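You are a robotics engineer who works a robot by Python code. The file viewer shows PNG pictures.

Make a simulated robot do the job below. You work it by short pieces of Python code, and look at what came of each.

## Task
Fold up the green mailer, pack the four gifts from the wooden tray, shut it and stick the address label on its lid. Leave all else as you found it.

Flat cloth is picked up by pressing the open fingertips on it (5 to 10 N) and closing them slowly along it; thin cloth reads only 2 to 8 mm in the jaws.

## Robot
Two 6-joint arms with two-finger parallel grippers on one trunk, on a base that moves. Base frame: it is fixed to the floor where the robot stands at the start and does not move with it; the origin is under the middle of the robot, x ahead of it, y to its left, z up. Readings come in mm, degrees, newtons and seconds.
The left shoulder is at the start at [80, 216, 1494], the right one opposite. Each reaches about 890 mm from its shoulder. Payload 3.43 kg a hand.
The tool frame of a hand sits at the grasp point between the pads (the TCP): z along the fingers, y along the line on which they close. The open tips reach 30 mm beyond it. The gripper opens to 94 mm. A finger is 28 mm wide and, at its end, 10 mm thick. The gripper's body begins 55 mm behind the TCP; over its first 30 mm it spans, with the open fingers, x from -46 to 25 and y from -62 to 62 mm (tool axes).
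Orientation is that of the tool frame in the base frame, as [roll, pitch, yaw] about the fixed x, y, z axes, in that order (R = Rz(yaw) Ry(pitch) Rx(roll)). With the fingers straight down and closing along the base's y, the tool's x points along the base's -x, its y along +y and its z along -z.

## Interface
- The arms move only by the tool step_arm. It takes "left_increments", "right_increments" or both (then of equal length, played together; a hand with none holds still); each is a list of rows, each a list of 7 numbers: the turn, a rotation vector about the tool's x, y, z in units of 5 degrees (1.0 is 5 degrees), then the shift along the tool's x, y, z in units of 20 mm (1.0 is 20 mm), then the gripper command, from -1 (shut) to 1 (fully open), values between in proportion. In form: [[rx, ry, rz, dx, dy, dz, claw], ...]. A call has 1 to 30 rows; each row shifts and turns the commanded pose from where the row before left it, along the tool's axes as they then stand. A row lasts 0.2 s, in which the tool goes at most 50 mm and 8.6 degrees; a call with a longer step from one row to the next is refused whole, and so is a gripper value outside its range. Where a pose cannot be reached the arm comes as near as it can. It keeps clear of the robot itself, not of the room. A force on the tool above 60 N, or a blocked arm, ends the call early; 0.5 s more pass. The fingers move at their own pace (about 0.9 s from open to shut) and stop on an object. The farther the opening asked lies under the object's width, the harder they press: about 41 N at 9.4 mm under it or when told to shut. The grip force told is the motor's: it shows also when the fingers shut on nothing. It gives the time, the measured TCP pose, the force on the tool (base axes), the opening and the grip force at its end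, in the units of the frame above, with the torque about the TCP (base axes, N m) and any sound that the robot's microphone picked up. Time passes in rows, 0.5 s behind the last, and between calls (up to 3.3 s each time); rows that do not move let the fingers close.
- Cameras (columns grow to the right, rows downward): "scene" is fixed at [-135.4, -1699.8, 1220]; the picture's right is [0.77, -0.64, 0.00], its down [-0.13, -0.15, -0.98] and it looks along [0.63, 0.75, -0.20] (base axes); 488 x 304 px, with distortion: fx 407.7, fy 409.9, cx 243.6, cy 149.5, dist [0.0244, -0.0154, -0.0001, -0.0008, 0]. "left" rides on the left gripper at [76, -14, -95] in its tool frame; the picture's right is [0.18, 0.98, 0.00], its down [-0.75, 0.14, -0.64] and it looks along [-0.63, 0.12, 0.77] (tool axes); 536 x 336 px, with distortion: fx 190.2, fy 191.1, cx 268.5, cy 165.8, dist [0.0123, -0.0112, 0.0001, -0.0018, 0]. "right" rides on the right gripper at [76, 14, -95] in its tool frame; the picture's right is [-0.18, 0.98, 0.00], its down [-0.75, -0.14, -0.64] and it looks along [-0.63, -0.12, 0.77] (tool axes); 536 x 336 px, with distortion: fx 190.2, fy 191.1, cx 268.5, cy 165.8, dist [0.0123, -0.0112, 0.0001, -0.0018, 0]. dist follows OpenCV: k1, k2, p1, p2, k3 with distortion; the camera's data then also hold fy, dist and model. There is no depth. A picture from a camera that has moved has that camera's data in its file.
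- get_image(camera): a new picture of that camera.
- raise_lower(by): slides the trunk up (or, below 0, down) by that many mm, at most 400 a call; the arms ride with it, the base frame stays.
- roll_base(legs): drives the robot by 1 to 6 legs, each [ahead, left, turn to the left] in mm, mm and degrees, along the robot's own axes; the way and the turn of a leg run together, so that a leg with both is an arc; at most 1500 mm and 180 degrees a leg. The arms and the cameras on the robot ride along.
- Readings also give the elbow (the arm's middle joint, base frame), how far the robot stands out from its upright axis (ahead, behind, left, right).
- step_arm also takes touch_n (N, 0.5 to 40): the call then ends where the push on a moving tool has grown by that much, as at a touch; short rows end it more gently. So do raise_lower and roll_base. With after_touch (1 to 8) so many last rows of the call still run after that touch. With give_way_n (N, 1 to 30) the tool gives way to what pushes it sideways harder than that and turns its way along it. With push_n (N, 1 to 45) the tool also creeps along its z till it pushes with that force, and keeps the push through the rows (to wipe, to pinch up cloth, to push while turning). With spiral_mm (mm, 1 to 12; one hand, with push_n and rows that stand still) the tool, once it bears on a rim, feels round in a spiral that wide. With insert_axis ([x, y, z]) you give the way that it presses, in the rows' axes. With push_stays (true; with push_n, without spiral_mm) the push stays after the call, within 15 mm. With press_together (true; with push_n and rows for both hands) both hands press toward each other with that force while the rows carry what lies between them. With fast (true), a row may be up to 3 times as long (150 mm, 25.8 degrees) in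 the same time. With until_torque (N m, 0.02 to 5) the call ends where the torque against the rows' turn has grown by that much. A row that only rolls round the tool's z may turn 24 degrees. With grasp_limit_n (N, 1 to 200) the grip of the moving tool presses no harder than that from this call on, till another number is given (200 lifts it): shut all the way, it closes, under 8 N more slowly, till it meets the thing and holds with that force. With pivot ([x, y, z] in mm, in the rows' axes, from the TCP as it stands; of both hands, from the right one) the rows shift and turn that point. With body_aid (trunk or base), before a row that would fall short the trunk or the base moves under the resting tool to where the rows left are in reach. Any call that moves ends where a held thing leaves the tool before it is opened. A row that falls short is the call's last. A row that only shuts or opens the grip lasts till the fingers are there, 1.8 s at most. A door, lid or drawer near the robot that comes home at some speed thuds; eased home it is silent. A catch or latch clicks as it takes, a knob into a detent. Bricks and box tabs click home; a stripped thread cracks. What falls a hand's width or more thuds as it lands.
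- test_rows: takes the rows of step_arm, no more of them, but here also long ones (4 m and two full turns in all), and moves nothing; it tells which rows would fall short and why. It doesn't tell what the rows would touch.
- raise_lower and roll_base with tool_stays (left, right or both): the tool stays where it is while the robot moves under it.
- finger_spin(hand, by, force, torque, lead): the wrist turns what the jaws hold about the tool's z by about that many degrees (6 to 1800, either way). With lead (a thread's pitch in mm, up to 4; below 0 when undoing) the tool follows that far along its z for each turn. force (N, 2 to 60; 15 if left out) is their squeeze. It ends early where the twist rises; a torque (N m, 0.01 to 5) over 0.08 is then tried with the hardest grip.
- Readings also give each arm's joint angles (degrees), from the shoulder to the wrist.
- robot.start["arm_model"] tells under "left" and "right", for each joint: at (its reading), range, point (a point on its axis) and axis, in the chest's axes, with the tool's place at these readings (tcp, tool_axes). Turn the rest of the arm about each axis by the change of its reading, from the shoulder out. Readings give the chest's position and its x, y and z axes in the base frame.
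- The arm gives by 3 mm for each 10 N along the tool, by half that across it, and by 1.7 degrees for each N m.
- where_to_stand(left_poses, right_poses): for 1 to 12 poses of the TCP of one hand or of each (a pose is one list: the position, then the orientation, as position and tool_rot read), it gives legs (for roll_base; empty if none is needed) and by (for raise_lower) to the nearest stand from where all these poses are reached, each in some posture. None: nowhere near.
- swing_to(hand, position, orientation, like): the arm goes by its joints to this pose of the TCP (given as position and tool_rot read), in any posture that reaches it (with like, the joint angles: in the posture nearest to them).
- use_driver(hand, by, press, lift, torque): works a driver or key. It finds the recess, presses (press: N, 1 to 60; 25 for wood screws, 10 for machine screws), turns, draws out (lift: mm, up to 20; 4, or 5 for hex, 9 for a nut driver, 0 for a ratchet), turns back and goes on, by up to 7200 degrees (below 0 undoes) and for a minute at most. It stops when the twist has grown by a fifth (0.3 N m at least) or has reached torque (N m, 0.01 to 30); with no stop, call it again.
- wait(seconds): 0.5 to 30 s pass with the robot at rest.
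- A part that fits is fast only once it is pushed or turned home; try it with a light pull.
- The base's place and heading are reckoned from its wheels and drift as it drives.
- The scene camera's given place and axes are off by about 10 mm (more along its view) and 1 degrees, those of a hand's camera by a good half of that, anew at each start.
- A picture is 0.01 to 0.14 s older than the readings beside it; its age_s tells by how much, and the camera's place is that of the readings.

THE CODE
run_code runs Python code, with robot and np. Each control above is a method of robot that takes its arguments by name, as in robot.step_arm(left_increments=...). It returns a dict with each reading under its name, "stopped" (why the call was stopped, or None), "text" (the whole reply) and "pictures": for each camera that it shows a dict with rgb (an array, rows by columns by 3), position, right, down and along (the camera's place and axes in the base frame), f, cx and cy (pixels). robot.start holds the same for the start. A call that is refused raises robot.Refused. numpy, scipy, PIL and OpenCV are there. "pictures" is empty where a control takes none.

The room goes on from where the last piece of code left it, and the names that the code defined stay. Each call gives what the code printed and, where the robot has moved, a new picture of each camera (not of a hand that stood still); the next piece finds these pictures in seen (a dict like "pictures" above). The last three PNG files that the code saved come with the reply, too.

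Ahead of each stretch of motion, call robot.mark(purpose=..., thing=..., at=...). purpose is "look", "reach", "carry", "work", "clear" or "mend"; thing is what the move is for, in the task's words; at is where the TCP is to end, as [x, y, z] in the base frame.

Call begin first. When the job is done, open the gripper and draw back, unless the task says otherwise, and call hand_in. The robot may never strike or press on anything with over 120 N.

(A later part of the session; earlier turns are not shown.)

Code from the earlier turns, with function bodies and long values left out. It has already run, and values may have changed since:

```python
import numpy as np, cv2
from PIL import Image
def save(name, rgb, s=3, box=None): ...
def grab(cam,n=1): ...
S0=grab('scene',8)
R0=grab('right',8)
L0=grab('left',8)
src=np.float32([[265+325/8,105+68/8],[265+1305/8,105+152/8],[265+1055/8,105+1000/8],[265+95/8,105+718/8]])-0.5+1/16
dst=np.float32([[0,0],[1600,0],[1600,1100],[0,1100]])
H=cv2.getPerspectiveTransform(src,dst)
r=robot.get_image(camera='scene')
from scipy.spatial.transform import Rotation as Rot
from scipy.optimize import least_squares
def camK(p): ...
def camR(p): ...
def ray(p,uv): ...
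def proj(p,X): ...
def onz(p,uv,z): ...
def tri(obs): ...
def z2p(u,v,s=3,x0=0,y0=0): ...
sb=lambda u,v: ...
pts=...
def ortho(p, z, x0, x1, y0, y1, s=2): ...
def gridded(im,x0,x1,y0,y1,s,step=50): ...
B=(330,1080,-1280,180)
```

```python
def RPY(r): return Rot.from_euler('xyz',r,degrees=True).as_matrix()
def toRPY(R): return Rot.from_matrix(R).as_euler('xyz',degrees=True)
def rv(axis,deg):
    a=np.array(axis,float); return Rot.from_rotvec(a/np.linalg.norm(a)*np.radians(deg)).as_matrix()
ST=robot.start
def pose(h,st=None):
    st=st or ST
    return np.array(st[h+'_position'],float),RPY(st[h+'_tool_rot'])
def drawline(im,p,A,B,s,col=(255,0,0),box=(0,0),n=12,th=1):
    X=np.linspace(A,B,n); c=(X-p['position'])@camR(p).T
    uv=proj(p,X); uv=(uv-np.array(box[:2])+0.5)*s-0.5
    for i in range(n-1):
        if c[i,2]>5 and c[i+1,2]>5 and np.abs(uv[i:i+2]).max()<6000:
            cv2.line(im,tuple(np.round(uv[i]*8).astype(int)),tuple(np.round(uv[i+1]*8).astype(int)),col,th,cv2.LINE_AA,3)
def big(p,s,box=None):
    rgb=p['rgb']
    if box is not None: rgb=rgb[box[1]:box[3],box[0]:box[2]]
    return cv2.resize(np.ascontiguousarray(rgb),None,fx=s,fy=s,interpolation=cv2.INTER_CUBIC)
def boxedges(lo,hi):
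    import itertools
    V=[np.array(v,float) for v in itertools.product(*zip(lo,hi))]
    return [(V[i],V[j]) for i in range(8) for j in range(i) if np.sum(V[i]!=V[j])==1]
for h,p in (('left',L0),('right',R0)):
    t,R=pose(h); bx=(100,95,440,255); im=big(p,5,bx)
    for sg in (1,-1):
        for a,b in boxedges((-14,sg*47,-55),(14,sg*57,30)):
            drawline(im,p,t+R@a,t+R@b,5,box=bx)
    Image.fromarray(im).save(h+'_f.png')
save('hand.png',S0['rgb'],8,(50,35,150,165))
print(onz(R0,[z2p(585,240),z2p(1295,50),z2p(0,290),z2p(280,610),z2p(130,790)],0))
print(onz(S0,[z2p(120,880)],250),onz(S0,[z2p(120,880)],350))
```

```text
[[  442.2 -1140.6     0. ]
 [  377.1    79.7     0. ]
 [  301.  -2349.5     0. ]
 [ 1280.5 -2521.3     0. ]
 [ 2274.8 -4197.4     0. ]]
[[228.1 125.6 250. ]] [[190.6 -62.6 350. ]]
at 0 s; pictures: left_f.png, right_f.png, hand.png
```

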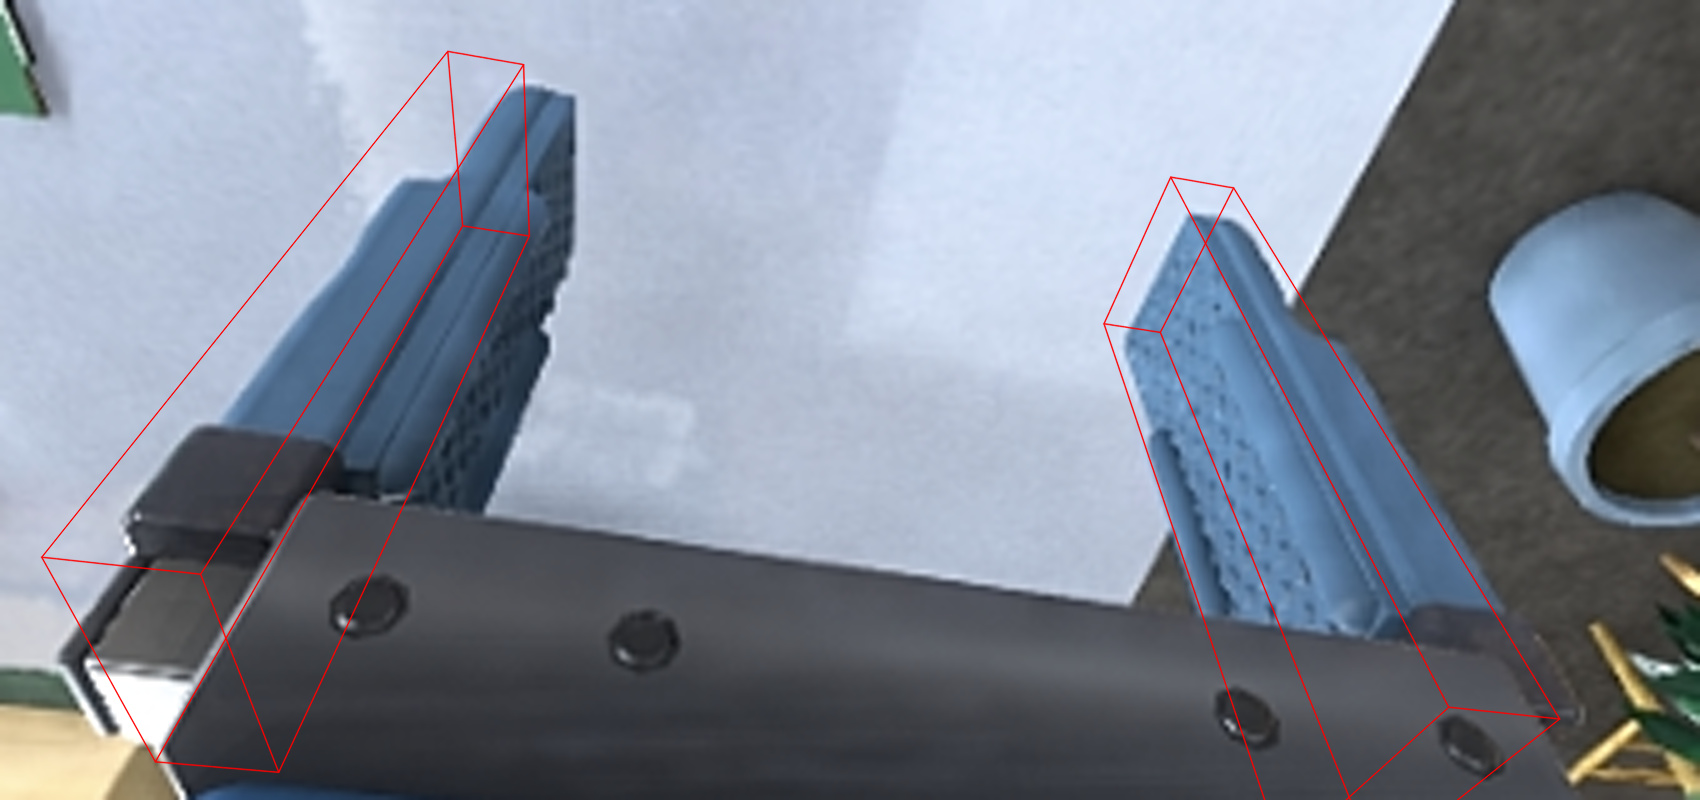

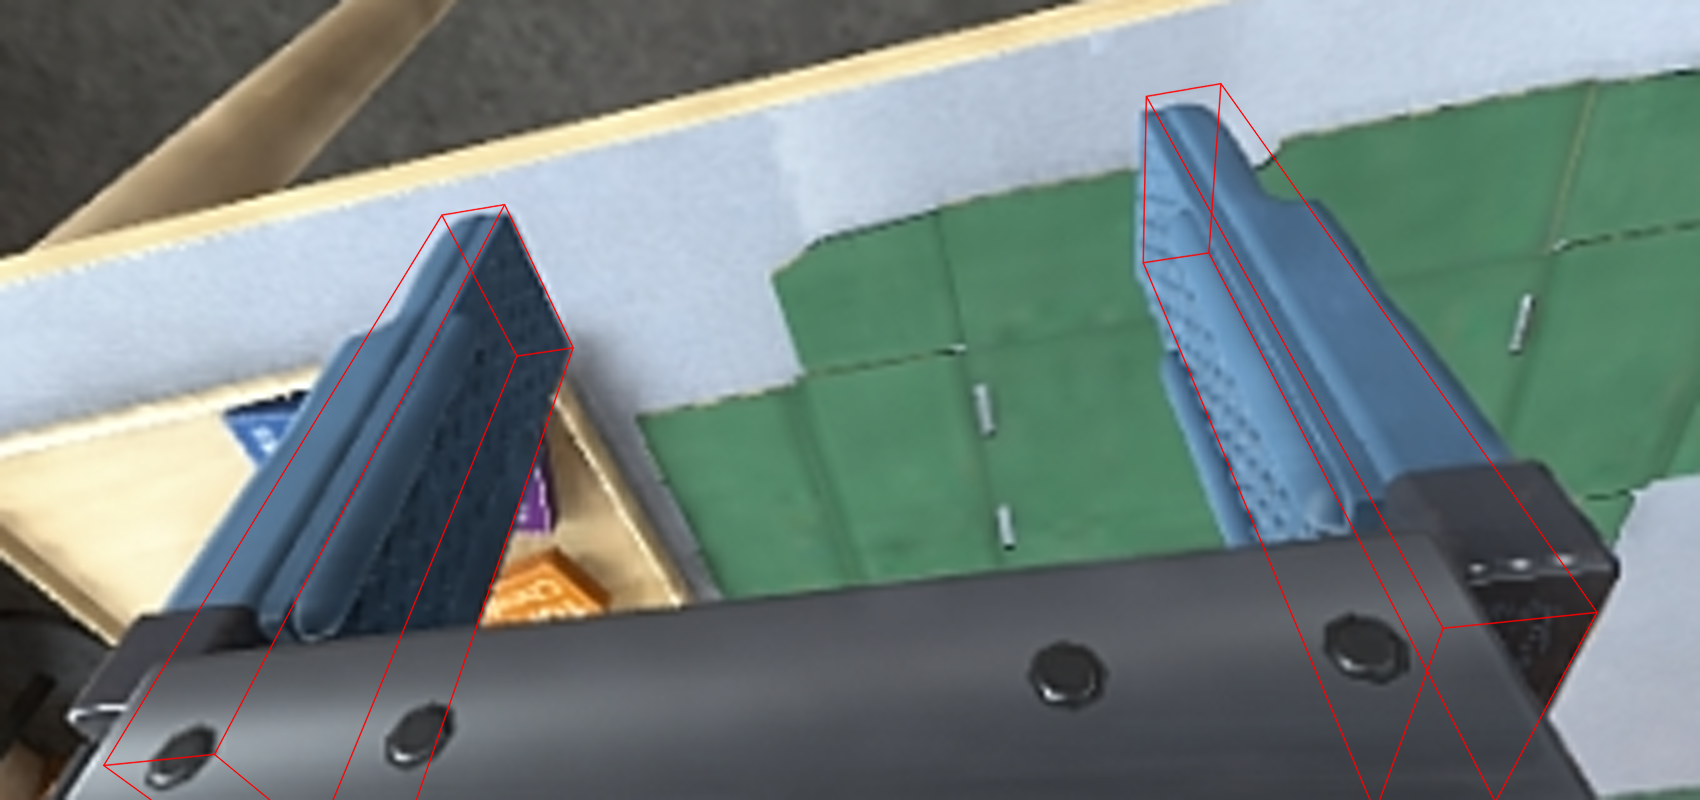

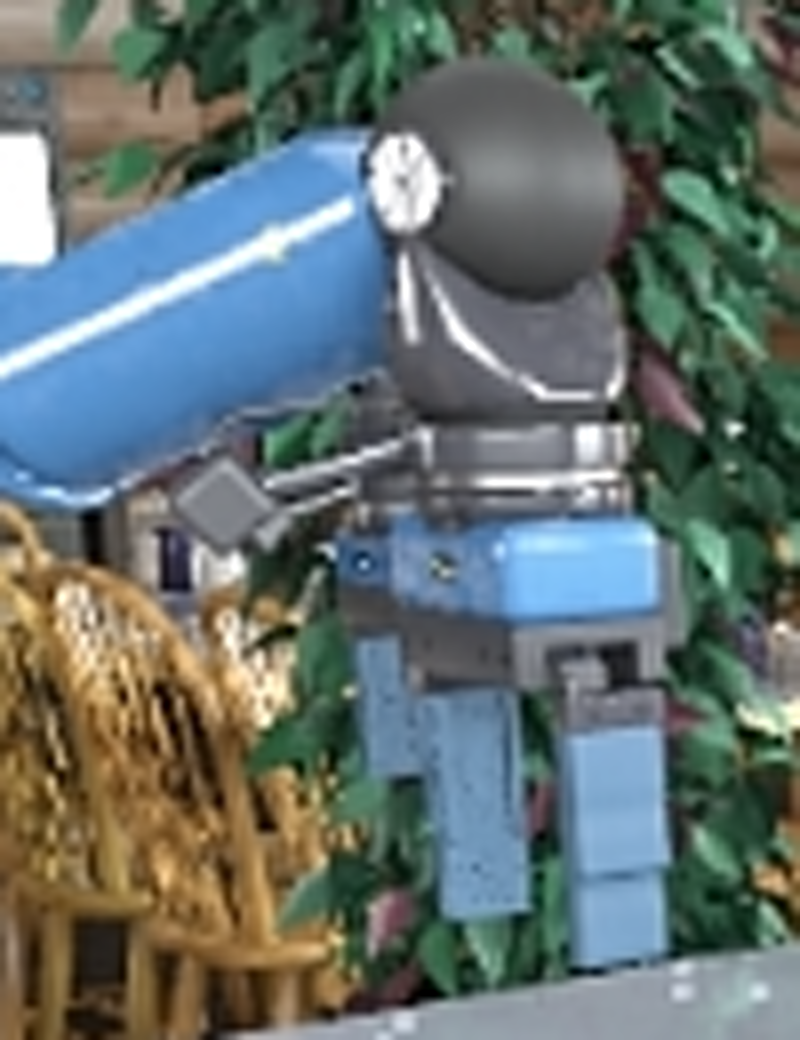

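```python
AM=robot.start['arm_model']
def fk(h,q,all=False):
    m=AM[h]; R=np.eye(3); t=np.zeros(3); pts=[]; axs=[]
    for i in range(7):
        a=np.array(m['axis'][i],float); p=np.array(m['point'][i],float)
        pts.append(R@p+t); axs.append(R@a)
        if np.linalg.norm(a)<0.5: continue
        Ri=rv(a,q[i]-m['at'][i]); t=t+R@(p-Ri@p); R=R@Ri
    T=R@np.array(m['tcp'])+t; Rt=R@np.array(m['tool_axes'],float).T
    return (T,Rt,np.array(pts),np.array(axs)) if all else (T,Rt)
JI=[0,1,3,4,5,6]
def chest(st=None):
    st=st or ST
    return np.array(st['chest position'],float),np.array(st['chest axes'],float).T
def ik(h,p,R,q0,ch=None,lim=True):
    c,C=ch or chest(); p=C.T@(np.array(p)-c); R=C.T@R
    q=np.array(q0,float); rg=np.array(AM[h]['range'])
    for it in range(60):
        T,Rt,pts,axs=fk(h,q,True)
        e=np.r_[p-T,200*Rot.from_matrix(R@Rt.T).as_rotvec()]
        if np.linalg.norm(e)<0.05: break
        J=np.array([np.r_[np.cross(axs[i],T-pts[i]),200*axs[i]] for i in JI]).T
        dq=np.degrees(np.linalg.solve(J.T@J+25*np.eye(6),J.T@e))
        dq*=min(1,20/max(1e-9,np.abs(dq).max()))
        q[JI]+=dq
        if lim: q=np.clip(q,rg[:,0],rg[:,1])
    return q,np.linalg.norm(e)
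LOG=[]
CMD={h:[*pose(h),94.0] for h in ('left','right')}
def upd(r,show=True):
    global ST
    ST={**ST,**{k:v for k,v in r.items() if k!='pictures'}}
    LOG.append(r.get('text'))
    if show:
        extra=[l for l in r['text'].split('\n') if not any(l.startswith(k) for k in ('left_','right_','chest','trunk','robot x','stands','time_s'))]
        print('t',r.get('time_s'),'stopped:',r['stopped'],'|',' / '.join(extra),'| chest z',ST['chest position'][2])
        for h in ('left','right'):
            print(' ',h,ST[h+'_position'],ST[h+'_tool_rot'],'F',ST[h+'_force'],'T',ST[h+'_wrist_torque'],'open',ST[h+'_opening'],ST[h+'_grasp_force'],'q',ST[h+'_joint angles'])
    return r
def sync(h,g=None):
    p,R=pose(h); CMD[h][0]=p; CMD[h][1]=R
    if g is not None: CMD[h][2]=g
def claw(g): return float(np.clip(g/47.0-1,-1,1))
def torows(h,seq,start=None):
    p,R=(start or CMD[h])[:2]; rows=[]
    for q,Q,g in seq:
        w=np.degrees(Rot.from_matrix(R.T@Q).as_rotvec())/5; d=R.T@(q-p)/20
        rows.append([*map(float,w),*map(float,d),claw(g)]); p,R=q,Q
    return rows
def slerp(R0,R1,s): return R0@Rot.from_rotvec(s*Rot.from_matrix(R0.T@R1).as_rotvec()).as_matrix()
def rang(R0,R1): return np.degrees(np.linalg.norm(Rot.from_matrix(R0.T@R1).as_rotvec()))
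def path(h,wps,v=35,w=7,n=None,start=None,ease=True):
    # wps: list of (pos,R,opening); None keeps the one before
    cur=list(start or CMD[h]); K=[cur]
    for wp in wps:
        K.append([np.array(wp[0],float) if wp[0] is not None else K[-1][0], wp[1] if wp[1] is not None else K[-1][1], wp[2] if len(wp)>2 and wp[2] is not None else K[-1][2]])
    L=[max(np.linalg.norm(b[0]-a[0])/v,rang(a[1],b[1])/w,1e-6) for a,b in zip(K,K[1:])]
    cum=np.r_[0,np.cumsum(L)]; tot=cum[-1]
    if n is None: n=max(1,int(np.ceil(tot+(1 if ease and tot>2 else 0))))
    sp=np.ones(n)
    if ease and n>3: sp[0]=sp[-1]=0.5
    ss=np.cumsum(sp)/sp.sum()*tot; out=[]
    for s in ss:
        i=min(np.searchsorted(cum,s-1e-9,side='left')-1,len(L)-1); i=max(i,0); f=min(1,(s-cum[i])/L[i]); a,b=K[i],K[i+1]
        out.append((a[0]+f*(b[0]-a[0]),slerp(a[1],b[1],f),a[2]+f*(b[2]-a[2])))
    return out
def hold(seq,n,g=None):
    return list(seq)+[(seq[-1][0],seq[-1][1],seq[-1][2] if g is None else g)]*n
def pad(L,R):
    if L and R:
        n=max(len(L),len(R)); L=hold(L,n-len(L)); R=hold(R,n-len(R))
    return L,R
def play(L=None,R=None,show=True,**kw):
    L,R=pad(L,R); n=len(L or R); r=None
    for i in range(0,n,30):
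        a={}
        if L: a['left_increments']=torows('left',L[i:i+30])
        if R: a['right_increments']=torows('right',R[i:i+30])
        r=upd(robot.step_arm(**a,**kw),show and True)
        for h,s in (('left',L),('right',R)):
            if s:
                e=s[i:i+30][-1]; CMD[h]=[e[0].copy(),e[1].copy(),e[2]]
                if r['stopped'] or 'push_n' in kw or 'give_way_n' in kw: sync(h)
                p,Q=pose(h)
                if show: print('   ',h,'meas-cmd',np.round(p-e[0],1),round(rang(Q,e[1]),2))
        if r['stopped']: break
    return r
def test(L=None,R=None):
    L,R=pad(L,R); a={}
    if L: a['left_increments']=torows('left',L[:30])
    if R: a['right_increments']=torows('right',R[:30])
    print(robot.test_rows(**a)['text'])
DOWN=RPY([180,0,180])
Lp=path('left',[((430,140,1010),DOWN,94)],n=16)
Rp=path('right',[((400,-400,1030),DOWN,94),((430,-140,1010),DOWN,94)],n=16)
test(Lp,Rp)
print(ik('right',(430,-140,1010),DOWN,ST['right_joint angles']))
```

```text
every row is in reach
(array([ -12.2,    2.1,    0. ,  109.5,    0. , -111.5,   12.2]), np.float64(0.0023666195519441214))
at 0 s; pictures: scene
```

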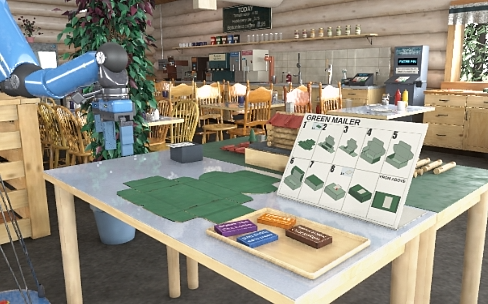

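```python
robot.mark(purpose='reach',thing='green mailer',at=[490,-400,1000])
Lp=path('left',[((420,130,1000),DOWN,94)],n=15)
Rp=path('right',[((380,-400,1020),DOWN,94),((420,-130,1000),DOWN,94)],n=15,v=45)
play(Lp,Rp)
R1=grab('right',4); L1=grab('left',4); S1=grab('scene',2); ST1=dict(ST)
r=upd(robot.roll_base(legs=[[55,-566,3.2]]))
print(r['text'])
sync('left');sync('right')
R2=grab('right',8); L2=grab('left',8); S2=grab('scene',4); ST2=dict(ST)
save('r1.png',R1['rgb'],3);save('r2.png',R2['rgb'],3);save('l2.png',L2['rgb'],3)
```

```text
t 3.5 stopped: None | left joints allow a turn about the tool's z of: [180.0, -150.0] / right joints allow a turn about the tool's z of: [150.0, -180.0] | chest z 1494.0
  left [420.5, 131.6, 999.6] [-180.0, 0.0, 180.0] F [0.4, 0.7, -1.0] T [-0.02, 0.01, 0.01] open 93.9 0.0 q [-14.0, 0.3, 0.0, 109.6, 0.0, -109.9, 14.0]
  right [420.0, -129.5, 999.7] [-179.9, 0.0, 179.9] F [-0.3, -0.9, -0.4] T [-0.03, 0.0, -0.02] open 93.9 0.1 q [-14.2, 0.4, 0.0, 109.5, -0.2, -110.0, 14.2]
    left meas-cmd [ 0.5  1.6 -0.4] 0.0
    right meas-cmd [ 0.   0.5 -0.3] 0.14
t 7.2 stopped: None |  | chest z 1493.1
  left [481.2, -410.2, 1000.6] [-179.9, 0.0, -176.9] F [0.7, -0.6, -0.2] T [-0.02, 0.01, 0.05] open 93.9 0.1 q [-14.1, 0.3, 0.0, 109.6, 0.0, -109.9, 14.1]
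  right [495.4, -670.2, 1000.7] [-179.9, 0.1, -176.8] F [-1.5, 0.4, -0.9] T [0.02, 0.01, 0.0] open 93.9 0.0 q [-14.1, 0.4, 0.0, 109.6, 0.0, -109.9, 14.1]
time_s: 7.2
left_position: [481.2, -410.2, 1000.6]
left_tool_rot: [-179.9, 0.0, -176.9]
left_force: [0.7, -0.6, -0.2]
left_wrist_torque: [-0.02, 0.01, 0.05]
left_opening: 93.9
left_grasp_force: 0.1
left_joint angles: [-14.1, 0.3, 0.0, 109.6, 0.0, -109.9, 14.1]
left_elbow: [175.3, -354.7, 1131.7]
right_position: [495.4, -670.2, 1000.7]
right_tool_rot: [-179.9, 0.1, -176.8]
right_force: [-1.5, 0.4, -0.9]
right_wrist_torque: [0.02, 0.01, 0.0]
right_opening: 93.9
right_grasp_force: 0.0
right_joint angles: [-14.1, 0.4, 0.0, 109.6, 0.0, -109.9, 14.1]
right_elbow: [197.8, -767.7, 1133.0]
trunk travel left (down, up): [-825.0, 15.0]
robot x, y, heading: [71.6, -566.2, 3.0]
stands out: [466.0, 345.0, 344.0, 342.0]
chest position: [68.8, -563.3, 1493.1]
chest axes: [[0.9985, 0.0547, 0.0001], [-0.0547, 0.9985, -0.0016], [-0.0001, 0.0016, 1.0]]
at 7 s; pictures: scene, right, left, r1.png, r2.png, l2.png
```

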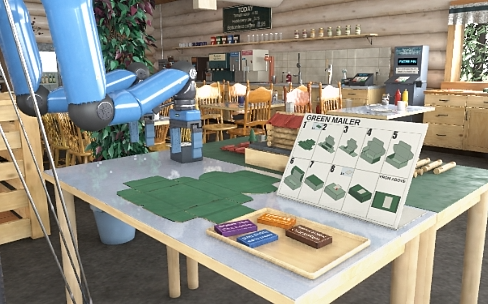

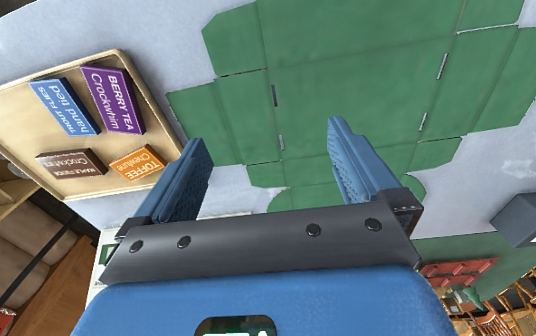

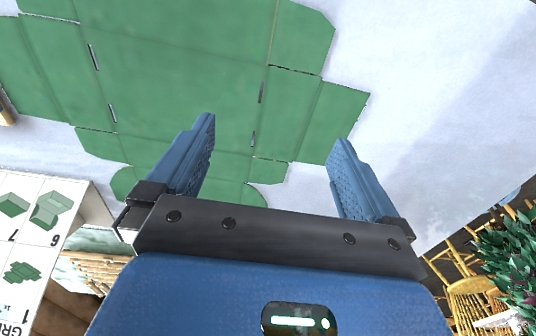

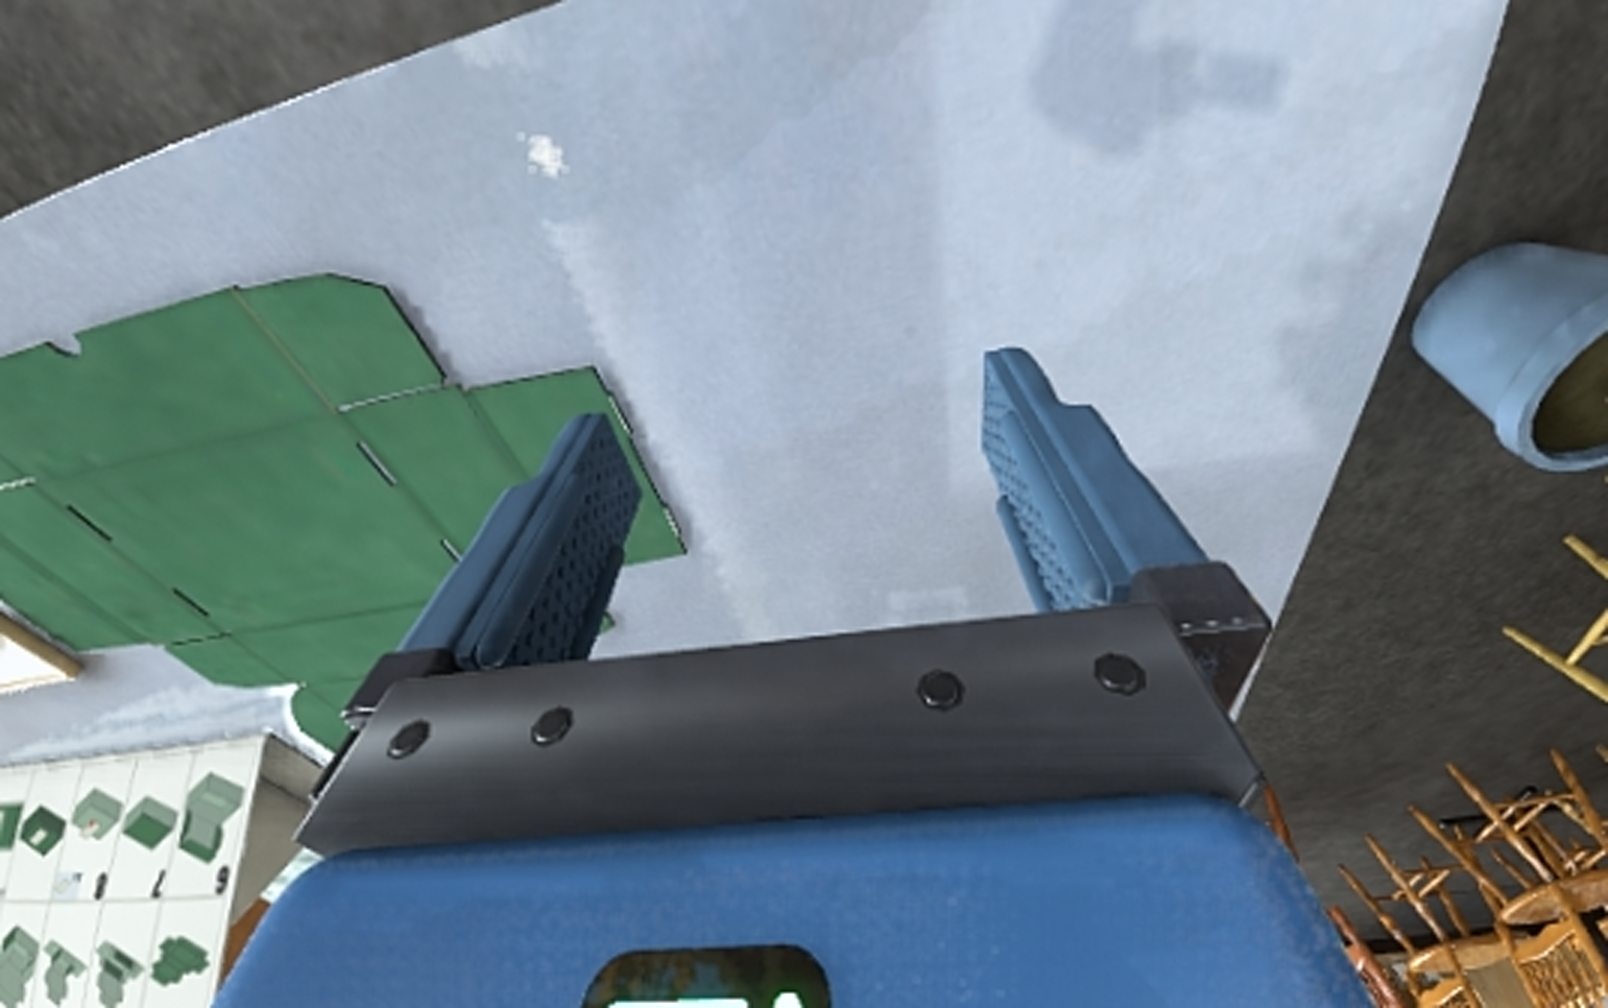

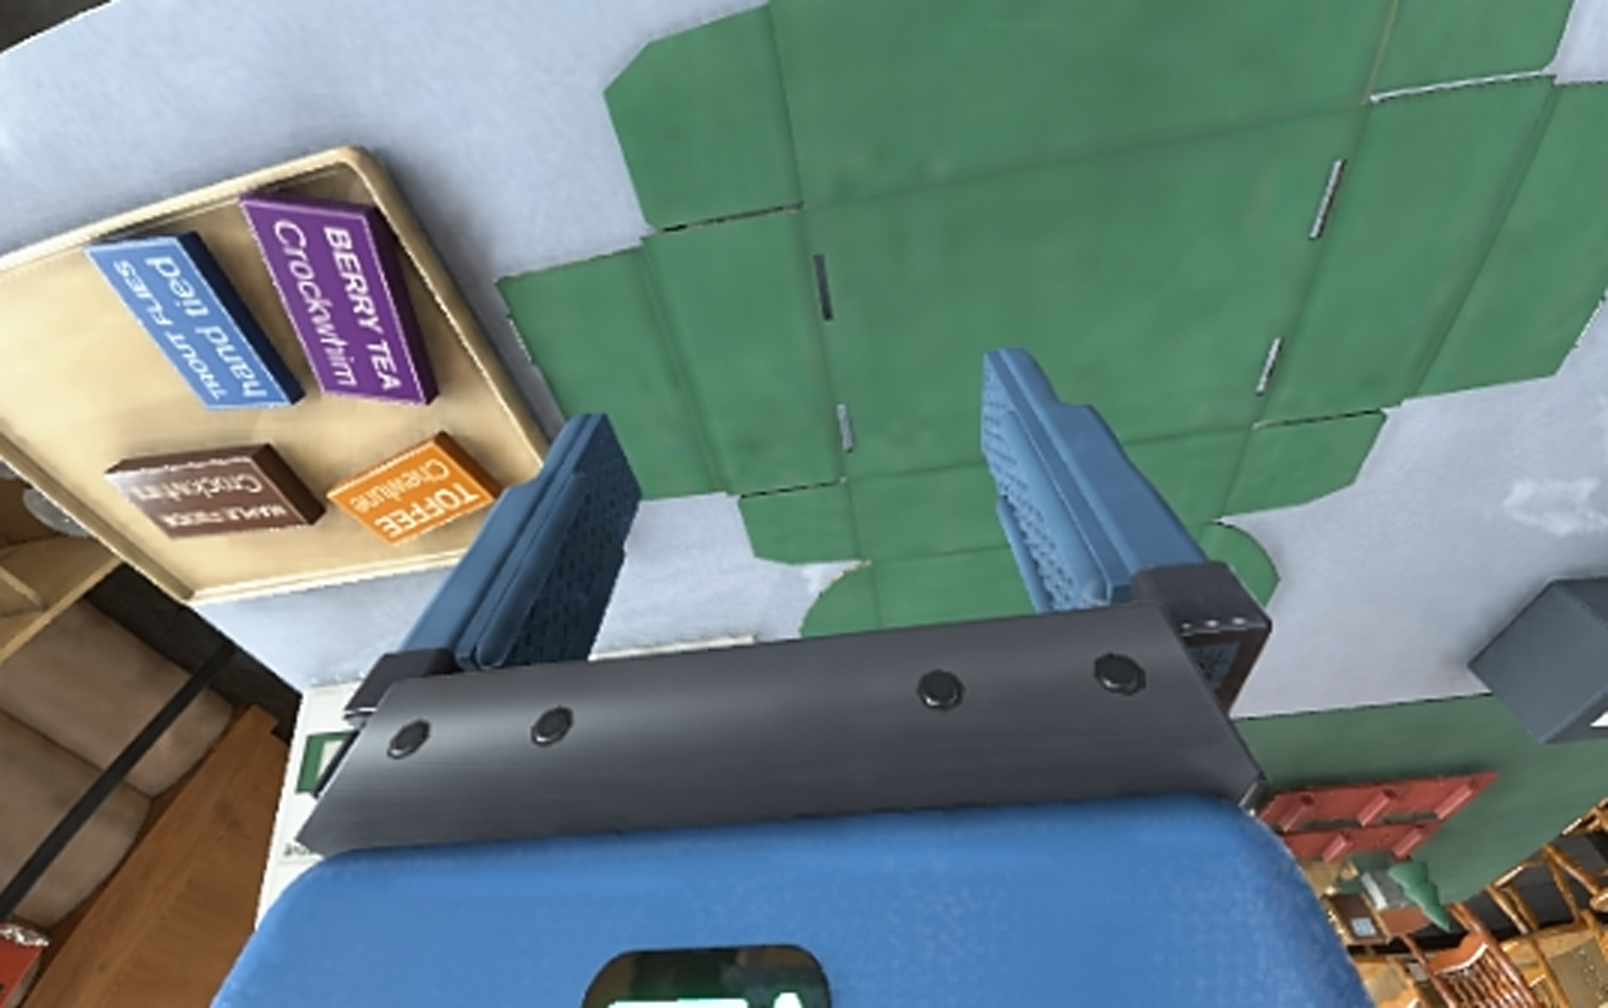

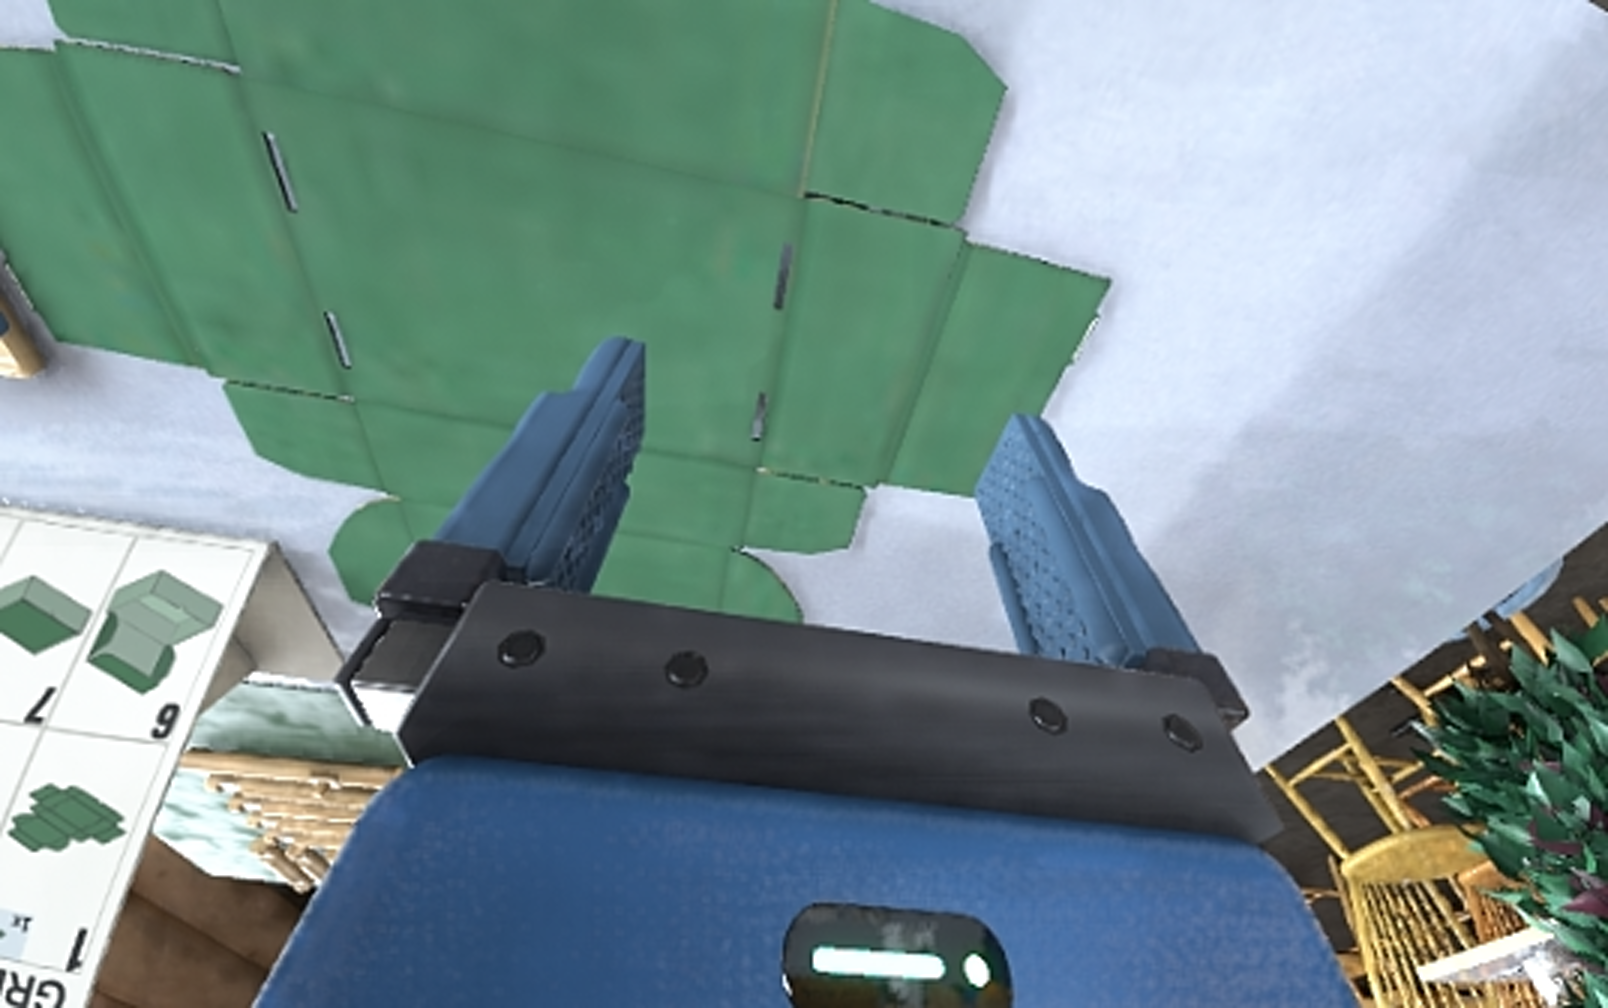

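```python
obs={
'R2':{'FR1':(650,44),'FR2':(605,92),'sFR':(801,206),'RIf':(497,281),'rf0':(818,255),'rf1':(828,320),'rb0':(842,405),'rb1':(849,451),'lf0':(1341,159),'lf1':(1314,238),'lb0':(1278,339),'lb1':(1260,394),'sBR':(845,481),'BR0':(739,497),'BR1':(755,557),'sFL':(1372,99),'sBL':(1254,427),'BL0':(1385,410),'BL1':(1353,481),'LIb':(1556,374),'dL0':(1215,522),'FRh':(768,6)},
'L2':{'rf0':(268,132),'rf1':(294,211),'rb0':(329,312),'rb1':(349,367),'lf0':(788,244),'lf1':(779,309),'lb0':(763,393),'lb1':(756,439),'sFR':(240,69),'sFL':(804,194),'sBR':(354,400),'sBL':(758,469),'FL1':(962,36),'FL2':(1007,90),'LIf':(1112,280),'RIb':(55,341),'BR0':(223,381),'BR1':(254,453),'BL0':(866,488),'BL1':(851,547),'dL0':(736,549)},
'R1':{'lf0':(360,443),'lf1':(395,484),'lb0':(444,541),'rf0':(70,506),'rf1':(110,540),'rb0':(175,589),'rb1':(208,614),'sFL':(339,409),'sFR':(34,483),'sBR':(228,635),'FL1':(329,273),'FL2':(386,287),'LIf':(596,366),'LIb':(686,553),'FLh':(236,287),'BR0':(163,645)},
'R0':{'rf0':(888,515),'rf1':(894,546),'rb0':(901,589),'rb1':(906,614),'lf0':(1217,461),'lf1':(1209,496),'sFR':(877,493),'sFL':(1231,435),'FL1':(1347,322),'FL2':(1384,335),'LIf':(1484,400),'LIb':(1402,555),'FR1':(785,433),'FR2':(765,450),'RIf':(682,535),'FLh':(1255,334),'FRh':(863,410),'tc':(155,491)},
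'L0':{'LIb':(326,353),'sBL':(27,329),'BL0':(175,346),'BL1':(220,431),'dL0':(100,443),'dL1':(291,587),'tL':(245,650)},
}
obs={k:{n:z2p(*uv) for n,uv in v.items()} for k,v in obs.items()}
obs['S0']={'LIf':sb(143,187),'LIb':sb(420,125),'FL2':sb(97,255),'FR2':sb(620,497),'tc':z2p(890,897),'dL1':sb(880,90),'tL':sb(1120,83),'rf0':sb(672,386),'rf1':sb(738,365),'rb0':sb(850,334),'rb1':sb(912,315),'lb0':sb(520,212),'BR1':sb(1185,318)}
views={'R0':(R0,'right',robot.start,0),'L0':(L0,'left',robot.start,0),'R1':(R1,'right',ST1,0),'R2':(R2,'right',ST2,1),'L2':(L2,'left',ST2,1),'S0':(S0,'scene',None,0)}
MOUNT={}
for h,p in (('left',L0),('right',R0)):
    t,R=pose(h,robot.start); MOUNT[h]=(R.T@(p['position']-t),camR(p)@R); print(h,MOUNT[h][0])
def corr(p,c):
    # c: shift and turn in the camera's own axes
    Rc=camR(p); q=dict(p); q['position']=p['position']+Rc.T@c[:3]
    M=Rot.from_rotvec(np.radians(c[3:6])).as_matrix().T@Rc
    q['right'],q['down'],q['along']=M; return q
def toolcam(h):
    p=dict(L0); p['position']=MOUNT[h][0]; p['right'],p['down'],p['along']=MOUNT[h][1]; return p
gobs={'right':[(408,738),(551,725),(940,690),(1120,674),(603,414),(641,494),(985,352),(982,448)],'left':[(521,648),(686,669),(1048,716),(1183,733),(645,343),(645,436),(1014,414),(975,487)]}
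names=sorted({n for v in obs.values() for n in v})
X0=[]
for n in names:
    for k in obs:
        if n in obs[k]: X0.append(onz(views[k][0],obs[k][n],787)[0]); break
def unpack(x): return {'left':x[:6],'right':x[6:12],'scene':x[12:18]},x[18:21],x[21:27],x[27:].reshape(-1,3)
def drift(X,d):
    c=np.array([565,-535,0.]); return (X-c)@rv((0,0,1),d[2]).T+c+np.r_[d[:2],0]
def res(x):
    C,d,g,X=unpack(x); r=[]
    for k,o in obs.items():
        p,h,st,f=views[k]; q=corr(p,C[h]); idx=[names.index(n) for n in o]
        Y=X[idx] if f else drift(X[idx],d)
        r.append(((proj(q,Y)-np.array(list(o.values())))/0.5).ravel())
    G=np.array([[g[0],-g[2],g[1]],[g[0],-g[3],g[1]],[g[0],g[3],g[1]],[g[0],g[2],g[1]],[g[4],-47,g[5]],[-g[4],-47,g[5]],[g[4],47,g[5]],[-g[4],47,g[5]]])
    for h in ('left','right'):
        r.append(((proj(corr(toolcam(h),C[h]),G)-np.array([z2p(*u) for u in gobs[h]]))/0.5).ravel())
        r.append(C[h]/np.array([4,4,4,.6,.6,.6]))
    r.append(C['scene']/np.array([8,8,15,1,1,1])); r.append(d/np.array([8,8,.5])); r.append((g[4:]-[13.7,30])/0.5)
    zs=[X[names.index(n),2] for n in ('rf0','rf1','rb0','rb1','lf0','lf1','lb0','lb1')]; r.append((zs-np.mean(zs))/0.5)
    return np.concatenate(r)
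x0=np.r_[np.zeros(21),[25,-60,40,20,14,30],np.ravel(X0)]
sol=least_squares(res,x0,loss='soft_l1'); C,d,g,X=unpack(sol.x)
np.set_printoptions(precision=2)
print(C,d,g,np.sqrt(np.mean(sol.fun**2)))
CAL=C; PT=dict(zip(names,X))
for n in names: print(n,PT[n])
cov=np.linalg.pinv(sol.jac.T@sol.jac); print(np.sqrt(np.diag(cov))[:27])
```

```text
left [ 74.4 -13.5 -95.6]
right [ 77.5  16.5 -93.7]
{'left': array([-3.46, -4.51, -5.73, -0.7 , -0.58, -1.19]), 'right': array([ 0.67,  0.97, -0.96,  0.94, -0.06, -0.73]), 'scene': array([-9.1 , -0.09,  5.69,  0.25,  0.15,  0.31])} [-2.69  3.47 -0.31] [ 23.78 -61.71  38.87  21.33  13.21  30.03] 0.7041406565168461
BL0 [ 631.3  -341.67  796.35]
BL1 [ 684.43 -337.74  799.59]
BR0 [ 651.77 -736.79  799.  ]
BR1 [ 705.28 -735.95  801.15]
FL1 [ 395.83 -378.49  797.43]
FL2 [ 407.39 -353.18  798.34]
FLh [ 393.91 -431.84  797.78]
FR1 [ 415.07 -726.11  801.98]
FR2 [ 428.46 -750.24  798.07]
FRh [ 408.99 -676.54  795.97]
LIb [ 614.98 -255.56  800.19]
LIf [ 467.   -263.99  797.42]
RIb [ 664.29 -852.33  779.74]
RIf [ 498.43 -832.93  798.24]
dL0 [ 708.79 -417.33  801.03]
dL1 [ 832.05 -348.53  800.91]
lb0 [ 576.52 -424.25  799.3 ]
lb1 [ 609.89 -422.12  799.37]
lf0 [ 490.75 -428.62  799.34]
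lf1 [ 524.28 -426.6   799.29]
rb0 [ 589.74 -662.43  799.26]
rb1 [ 622.27 -660.49  799.42]
rf0 [ 504.16 -666.8   799.01]
rf1 [ 537.08 -665.03  799.4 ]
sBL [ 633.08 -417.11  799.77]
sBR [ 646.29 -664.42  799.08]
sFL [ 467.64 -425.93  799.74]
sFR [ 481.59 -672.8   797.58]
tL [ 933.69 -421.45  800.88]
tc [  391.16 -1222.24   795.38]
[0.33 0.62 0.67 0.19 0.11 0.1  0.29 0.6  0.67 0.19 0.08 0.04 5.02 5.33 7.23 0.23 0.21 0.27 0.51 0.6  0.12 0.83 0.81 0.47 0.28 0.22 0.5 ]
at 7 s; pictures: none, as the robot has not moved
```

```python
def cal(p,h): return corr(p,CAL[h])
BO=np.array([556.8,-544.5,799.3]); BR=rv((0,0,1),3.25)
def W(u,v=None,z=None):
    b=np.array(u if v is None else (u,v,z),float); return BO+b@BR.T
def toB(X): return (np.array(X)-BO)@BR
for n in names: print(n,toB(PT[n]),end='; ')
def orthoB(p,z,u0,u1,v0,v1,s=3,grid=20):
    us=u1-(np.arange(int((u1-u0)*s))+.5)/s; vs=v1-(np.arange(int((v1-v0)*s))+.5)/s
    U,V=np.meshgrid(us,vs,indexing='ij')
    X=W(np.c_[U.ravel(),V.ravel(),np.full(U.size,z)])
    uv=proj(p,X).astype(np.float32); c=(X-p['position'])@camR(p).T; uv[c[:,2]<1]=-100
    im=cv2.remap(p['rgb'],uv[:,0].reshape(U.shape),uv[:,1].reshape(U.shape),cv2.INTER_CUBIC)
    if grid:
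        for u in range(int(np.ceil(u0/grid))*grid,int(u1),grid):
            r=int((u1-u)*s); cv2.putText(im,str(u),(2,r+4),0,0.45,(255,0,0),1)
            for v in range(int(np.ceil(v0/grid))*grid,int(v1),grid):
                cv2.drawMarker(im,(int((v1-v)*s),r),(255,0,0),cv2.MARKER_CROSS,5,1)
        for v in range(int(np.ceil(v0/grid))*grid,int(v1),grid):
            cv2.putText(im,str(v),(int((v1-v)*s)-14,12),0,0.42,(255,0,0),1)
    return im
def sv(n,im): Image.fromarray(im).save(n+'.png')
def enh(p,g=2.0):
    q=dict(p); a=p['rgb'].astype(np.float32); b=cv2.GaussianBlur(a,(0,0),3); q['rgb']=np.clip(a+g*(a-b),0,255).astype(np.uint8); return q
sv('a',orthoB(enh(cal(R2,'right')),0,-180,260,-320,40,3.6))
sv('b',orthoB(enh(cal(L2,'left')),0,-180,260,-40,320,3.6))
sv('c',orthoB(enh(cal(R1,'right')),0,-200,200,-200,320,3))
```

```text
BL0 [ 85.88 198.28  -2.95]; BL1 [139.15 199.19   0.29]; BR0 [  83.92 -197.37   -0.3 ]; BR1 [ 137.39 -199.56    1.85]; FL1 [-151.3   174.86   -1.87]; FL2 [-138.32  199.48   -0.96]; FLh [-156.24  121.72   -1.52]; FR1 [-151.8  -173.28    2.68]; FR2 [-139.8  -198.14   -1.23]; FRh [-155.06 -123.45   -3.33]; LIb [ 74.47 285.18   0.89]; LIf [-73.75 285.15  -1.88]; RIb [  89.87 -313.43  -19.56]; RIf [ -74.63 -284.66   -1.06]; dL0 [158.96 118.35   1.73]; dL1 [285.92 180.05   1.61]; lb0 [ 26.51 118.93   0.  ]; lb1 [ 59.94 119.17   0.07]; lf0 [-59.37 119.43   0.04]; lf1 [-25.78 119.56  -0.01]; rb0 [  26.2  -119.61   -0.04]; rb1 [  58.79 -119.52    0.12]; rf0 [ -59.49 -119.12   -0.29]; rf1 [ -26.52 -119.22    0.1 ]; sBL [ 83.38 122.86   0.47]; sBR [  82.54 -124.8    -0.22]; sFL [-82.29 123.44   0.44]; sFR [ -82.36 -123.83   -1.72]; tL [383.26 101.48   1.58]; tc [-203.8  -667.26   -3.92];
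at 7 s; pictures: a.png, b.png, c.png
```

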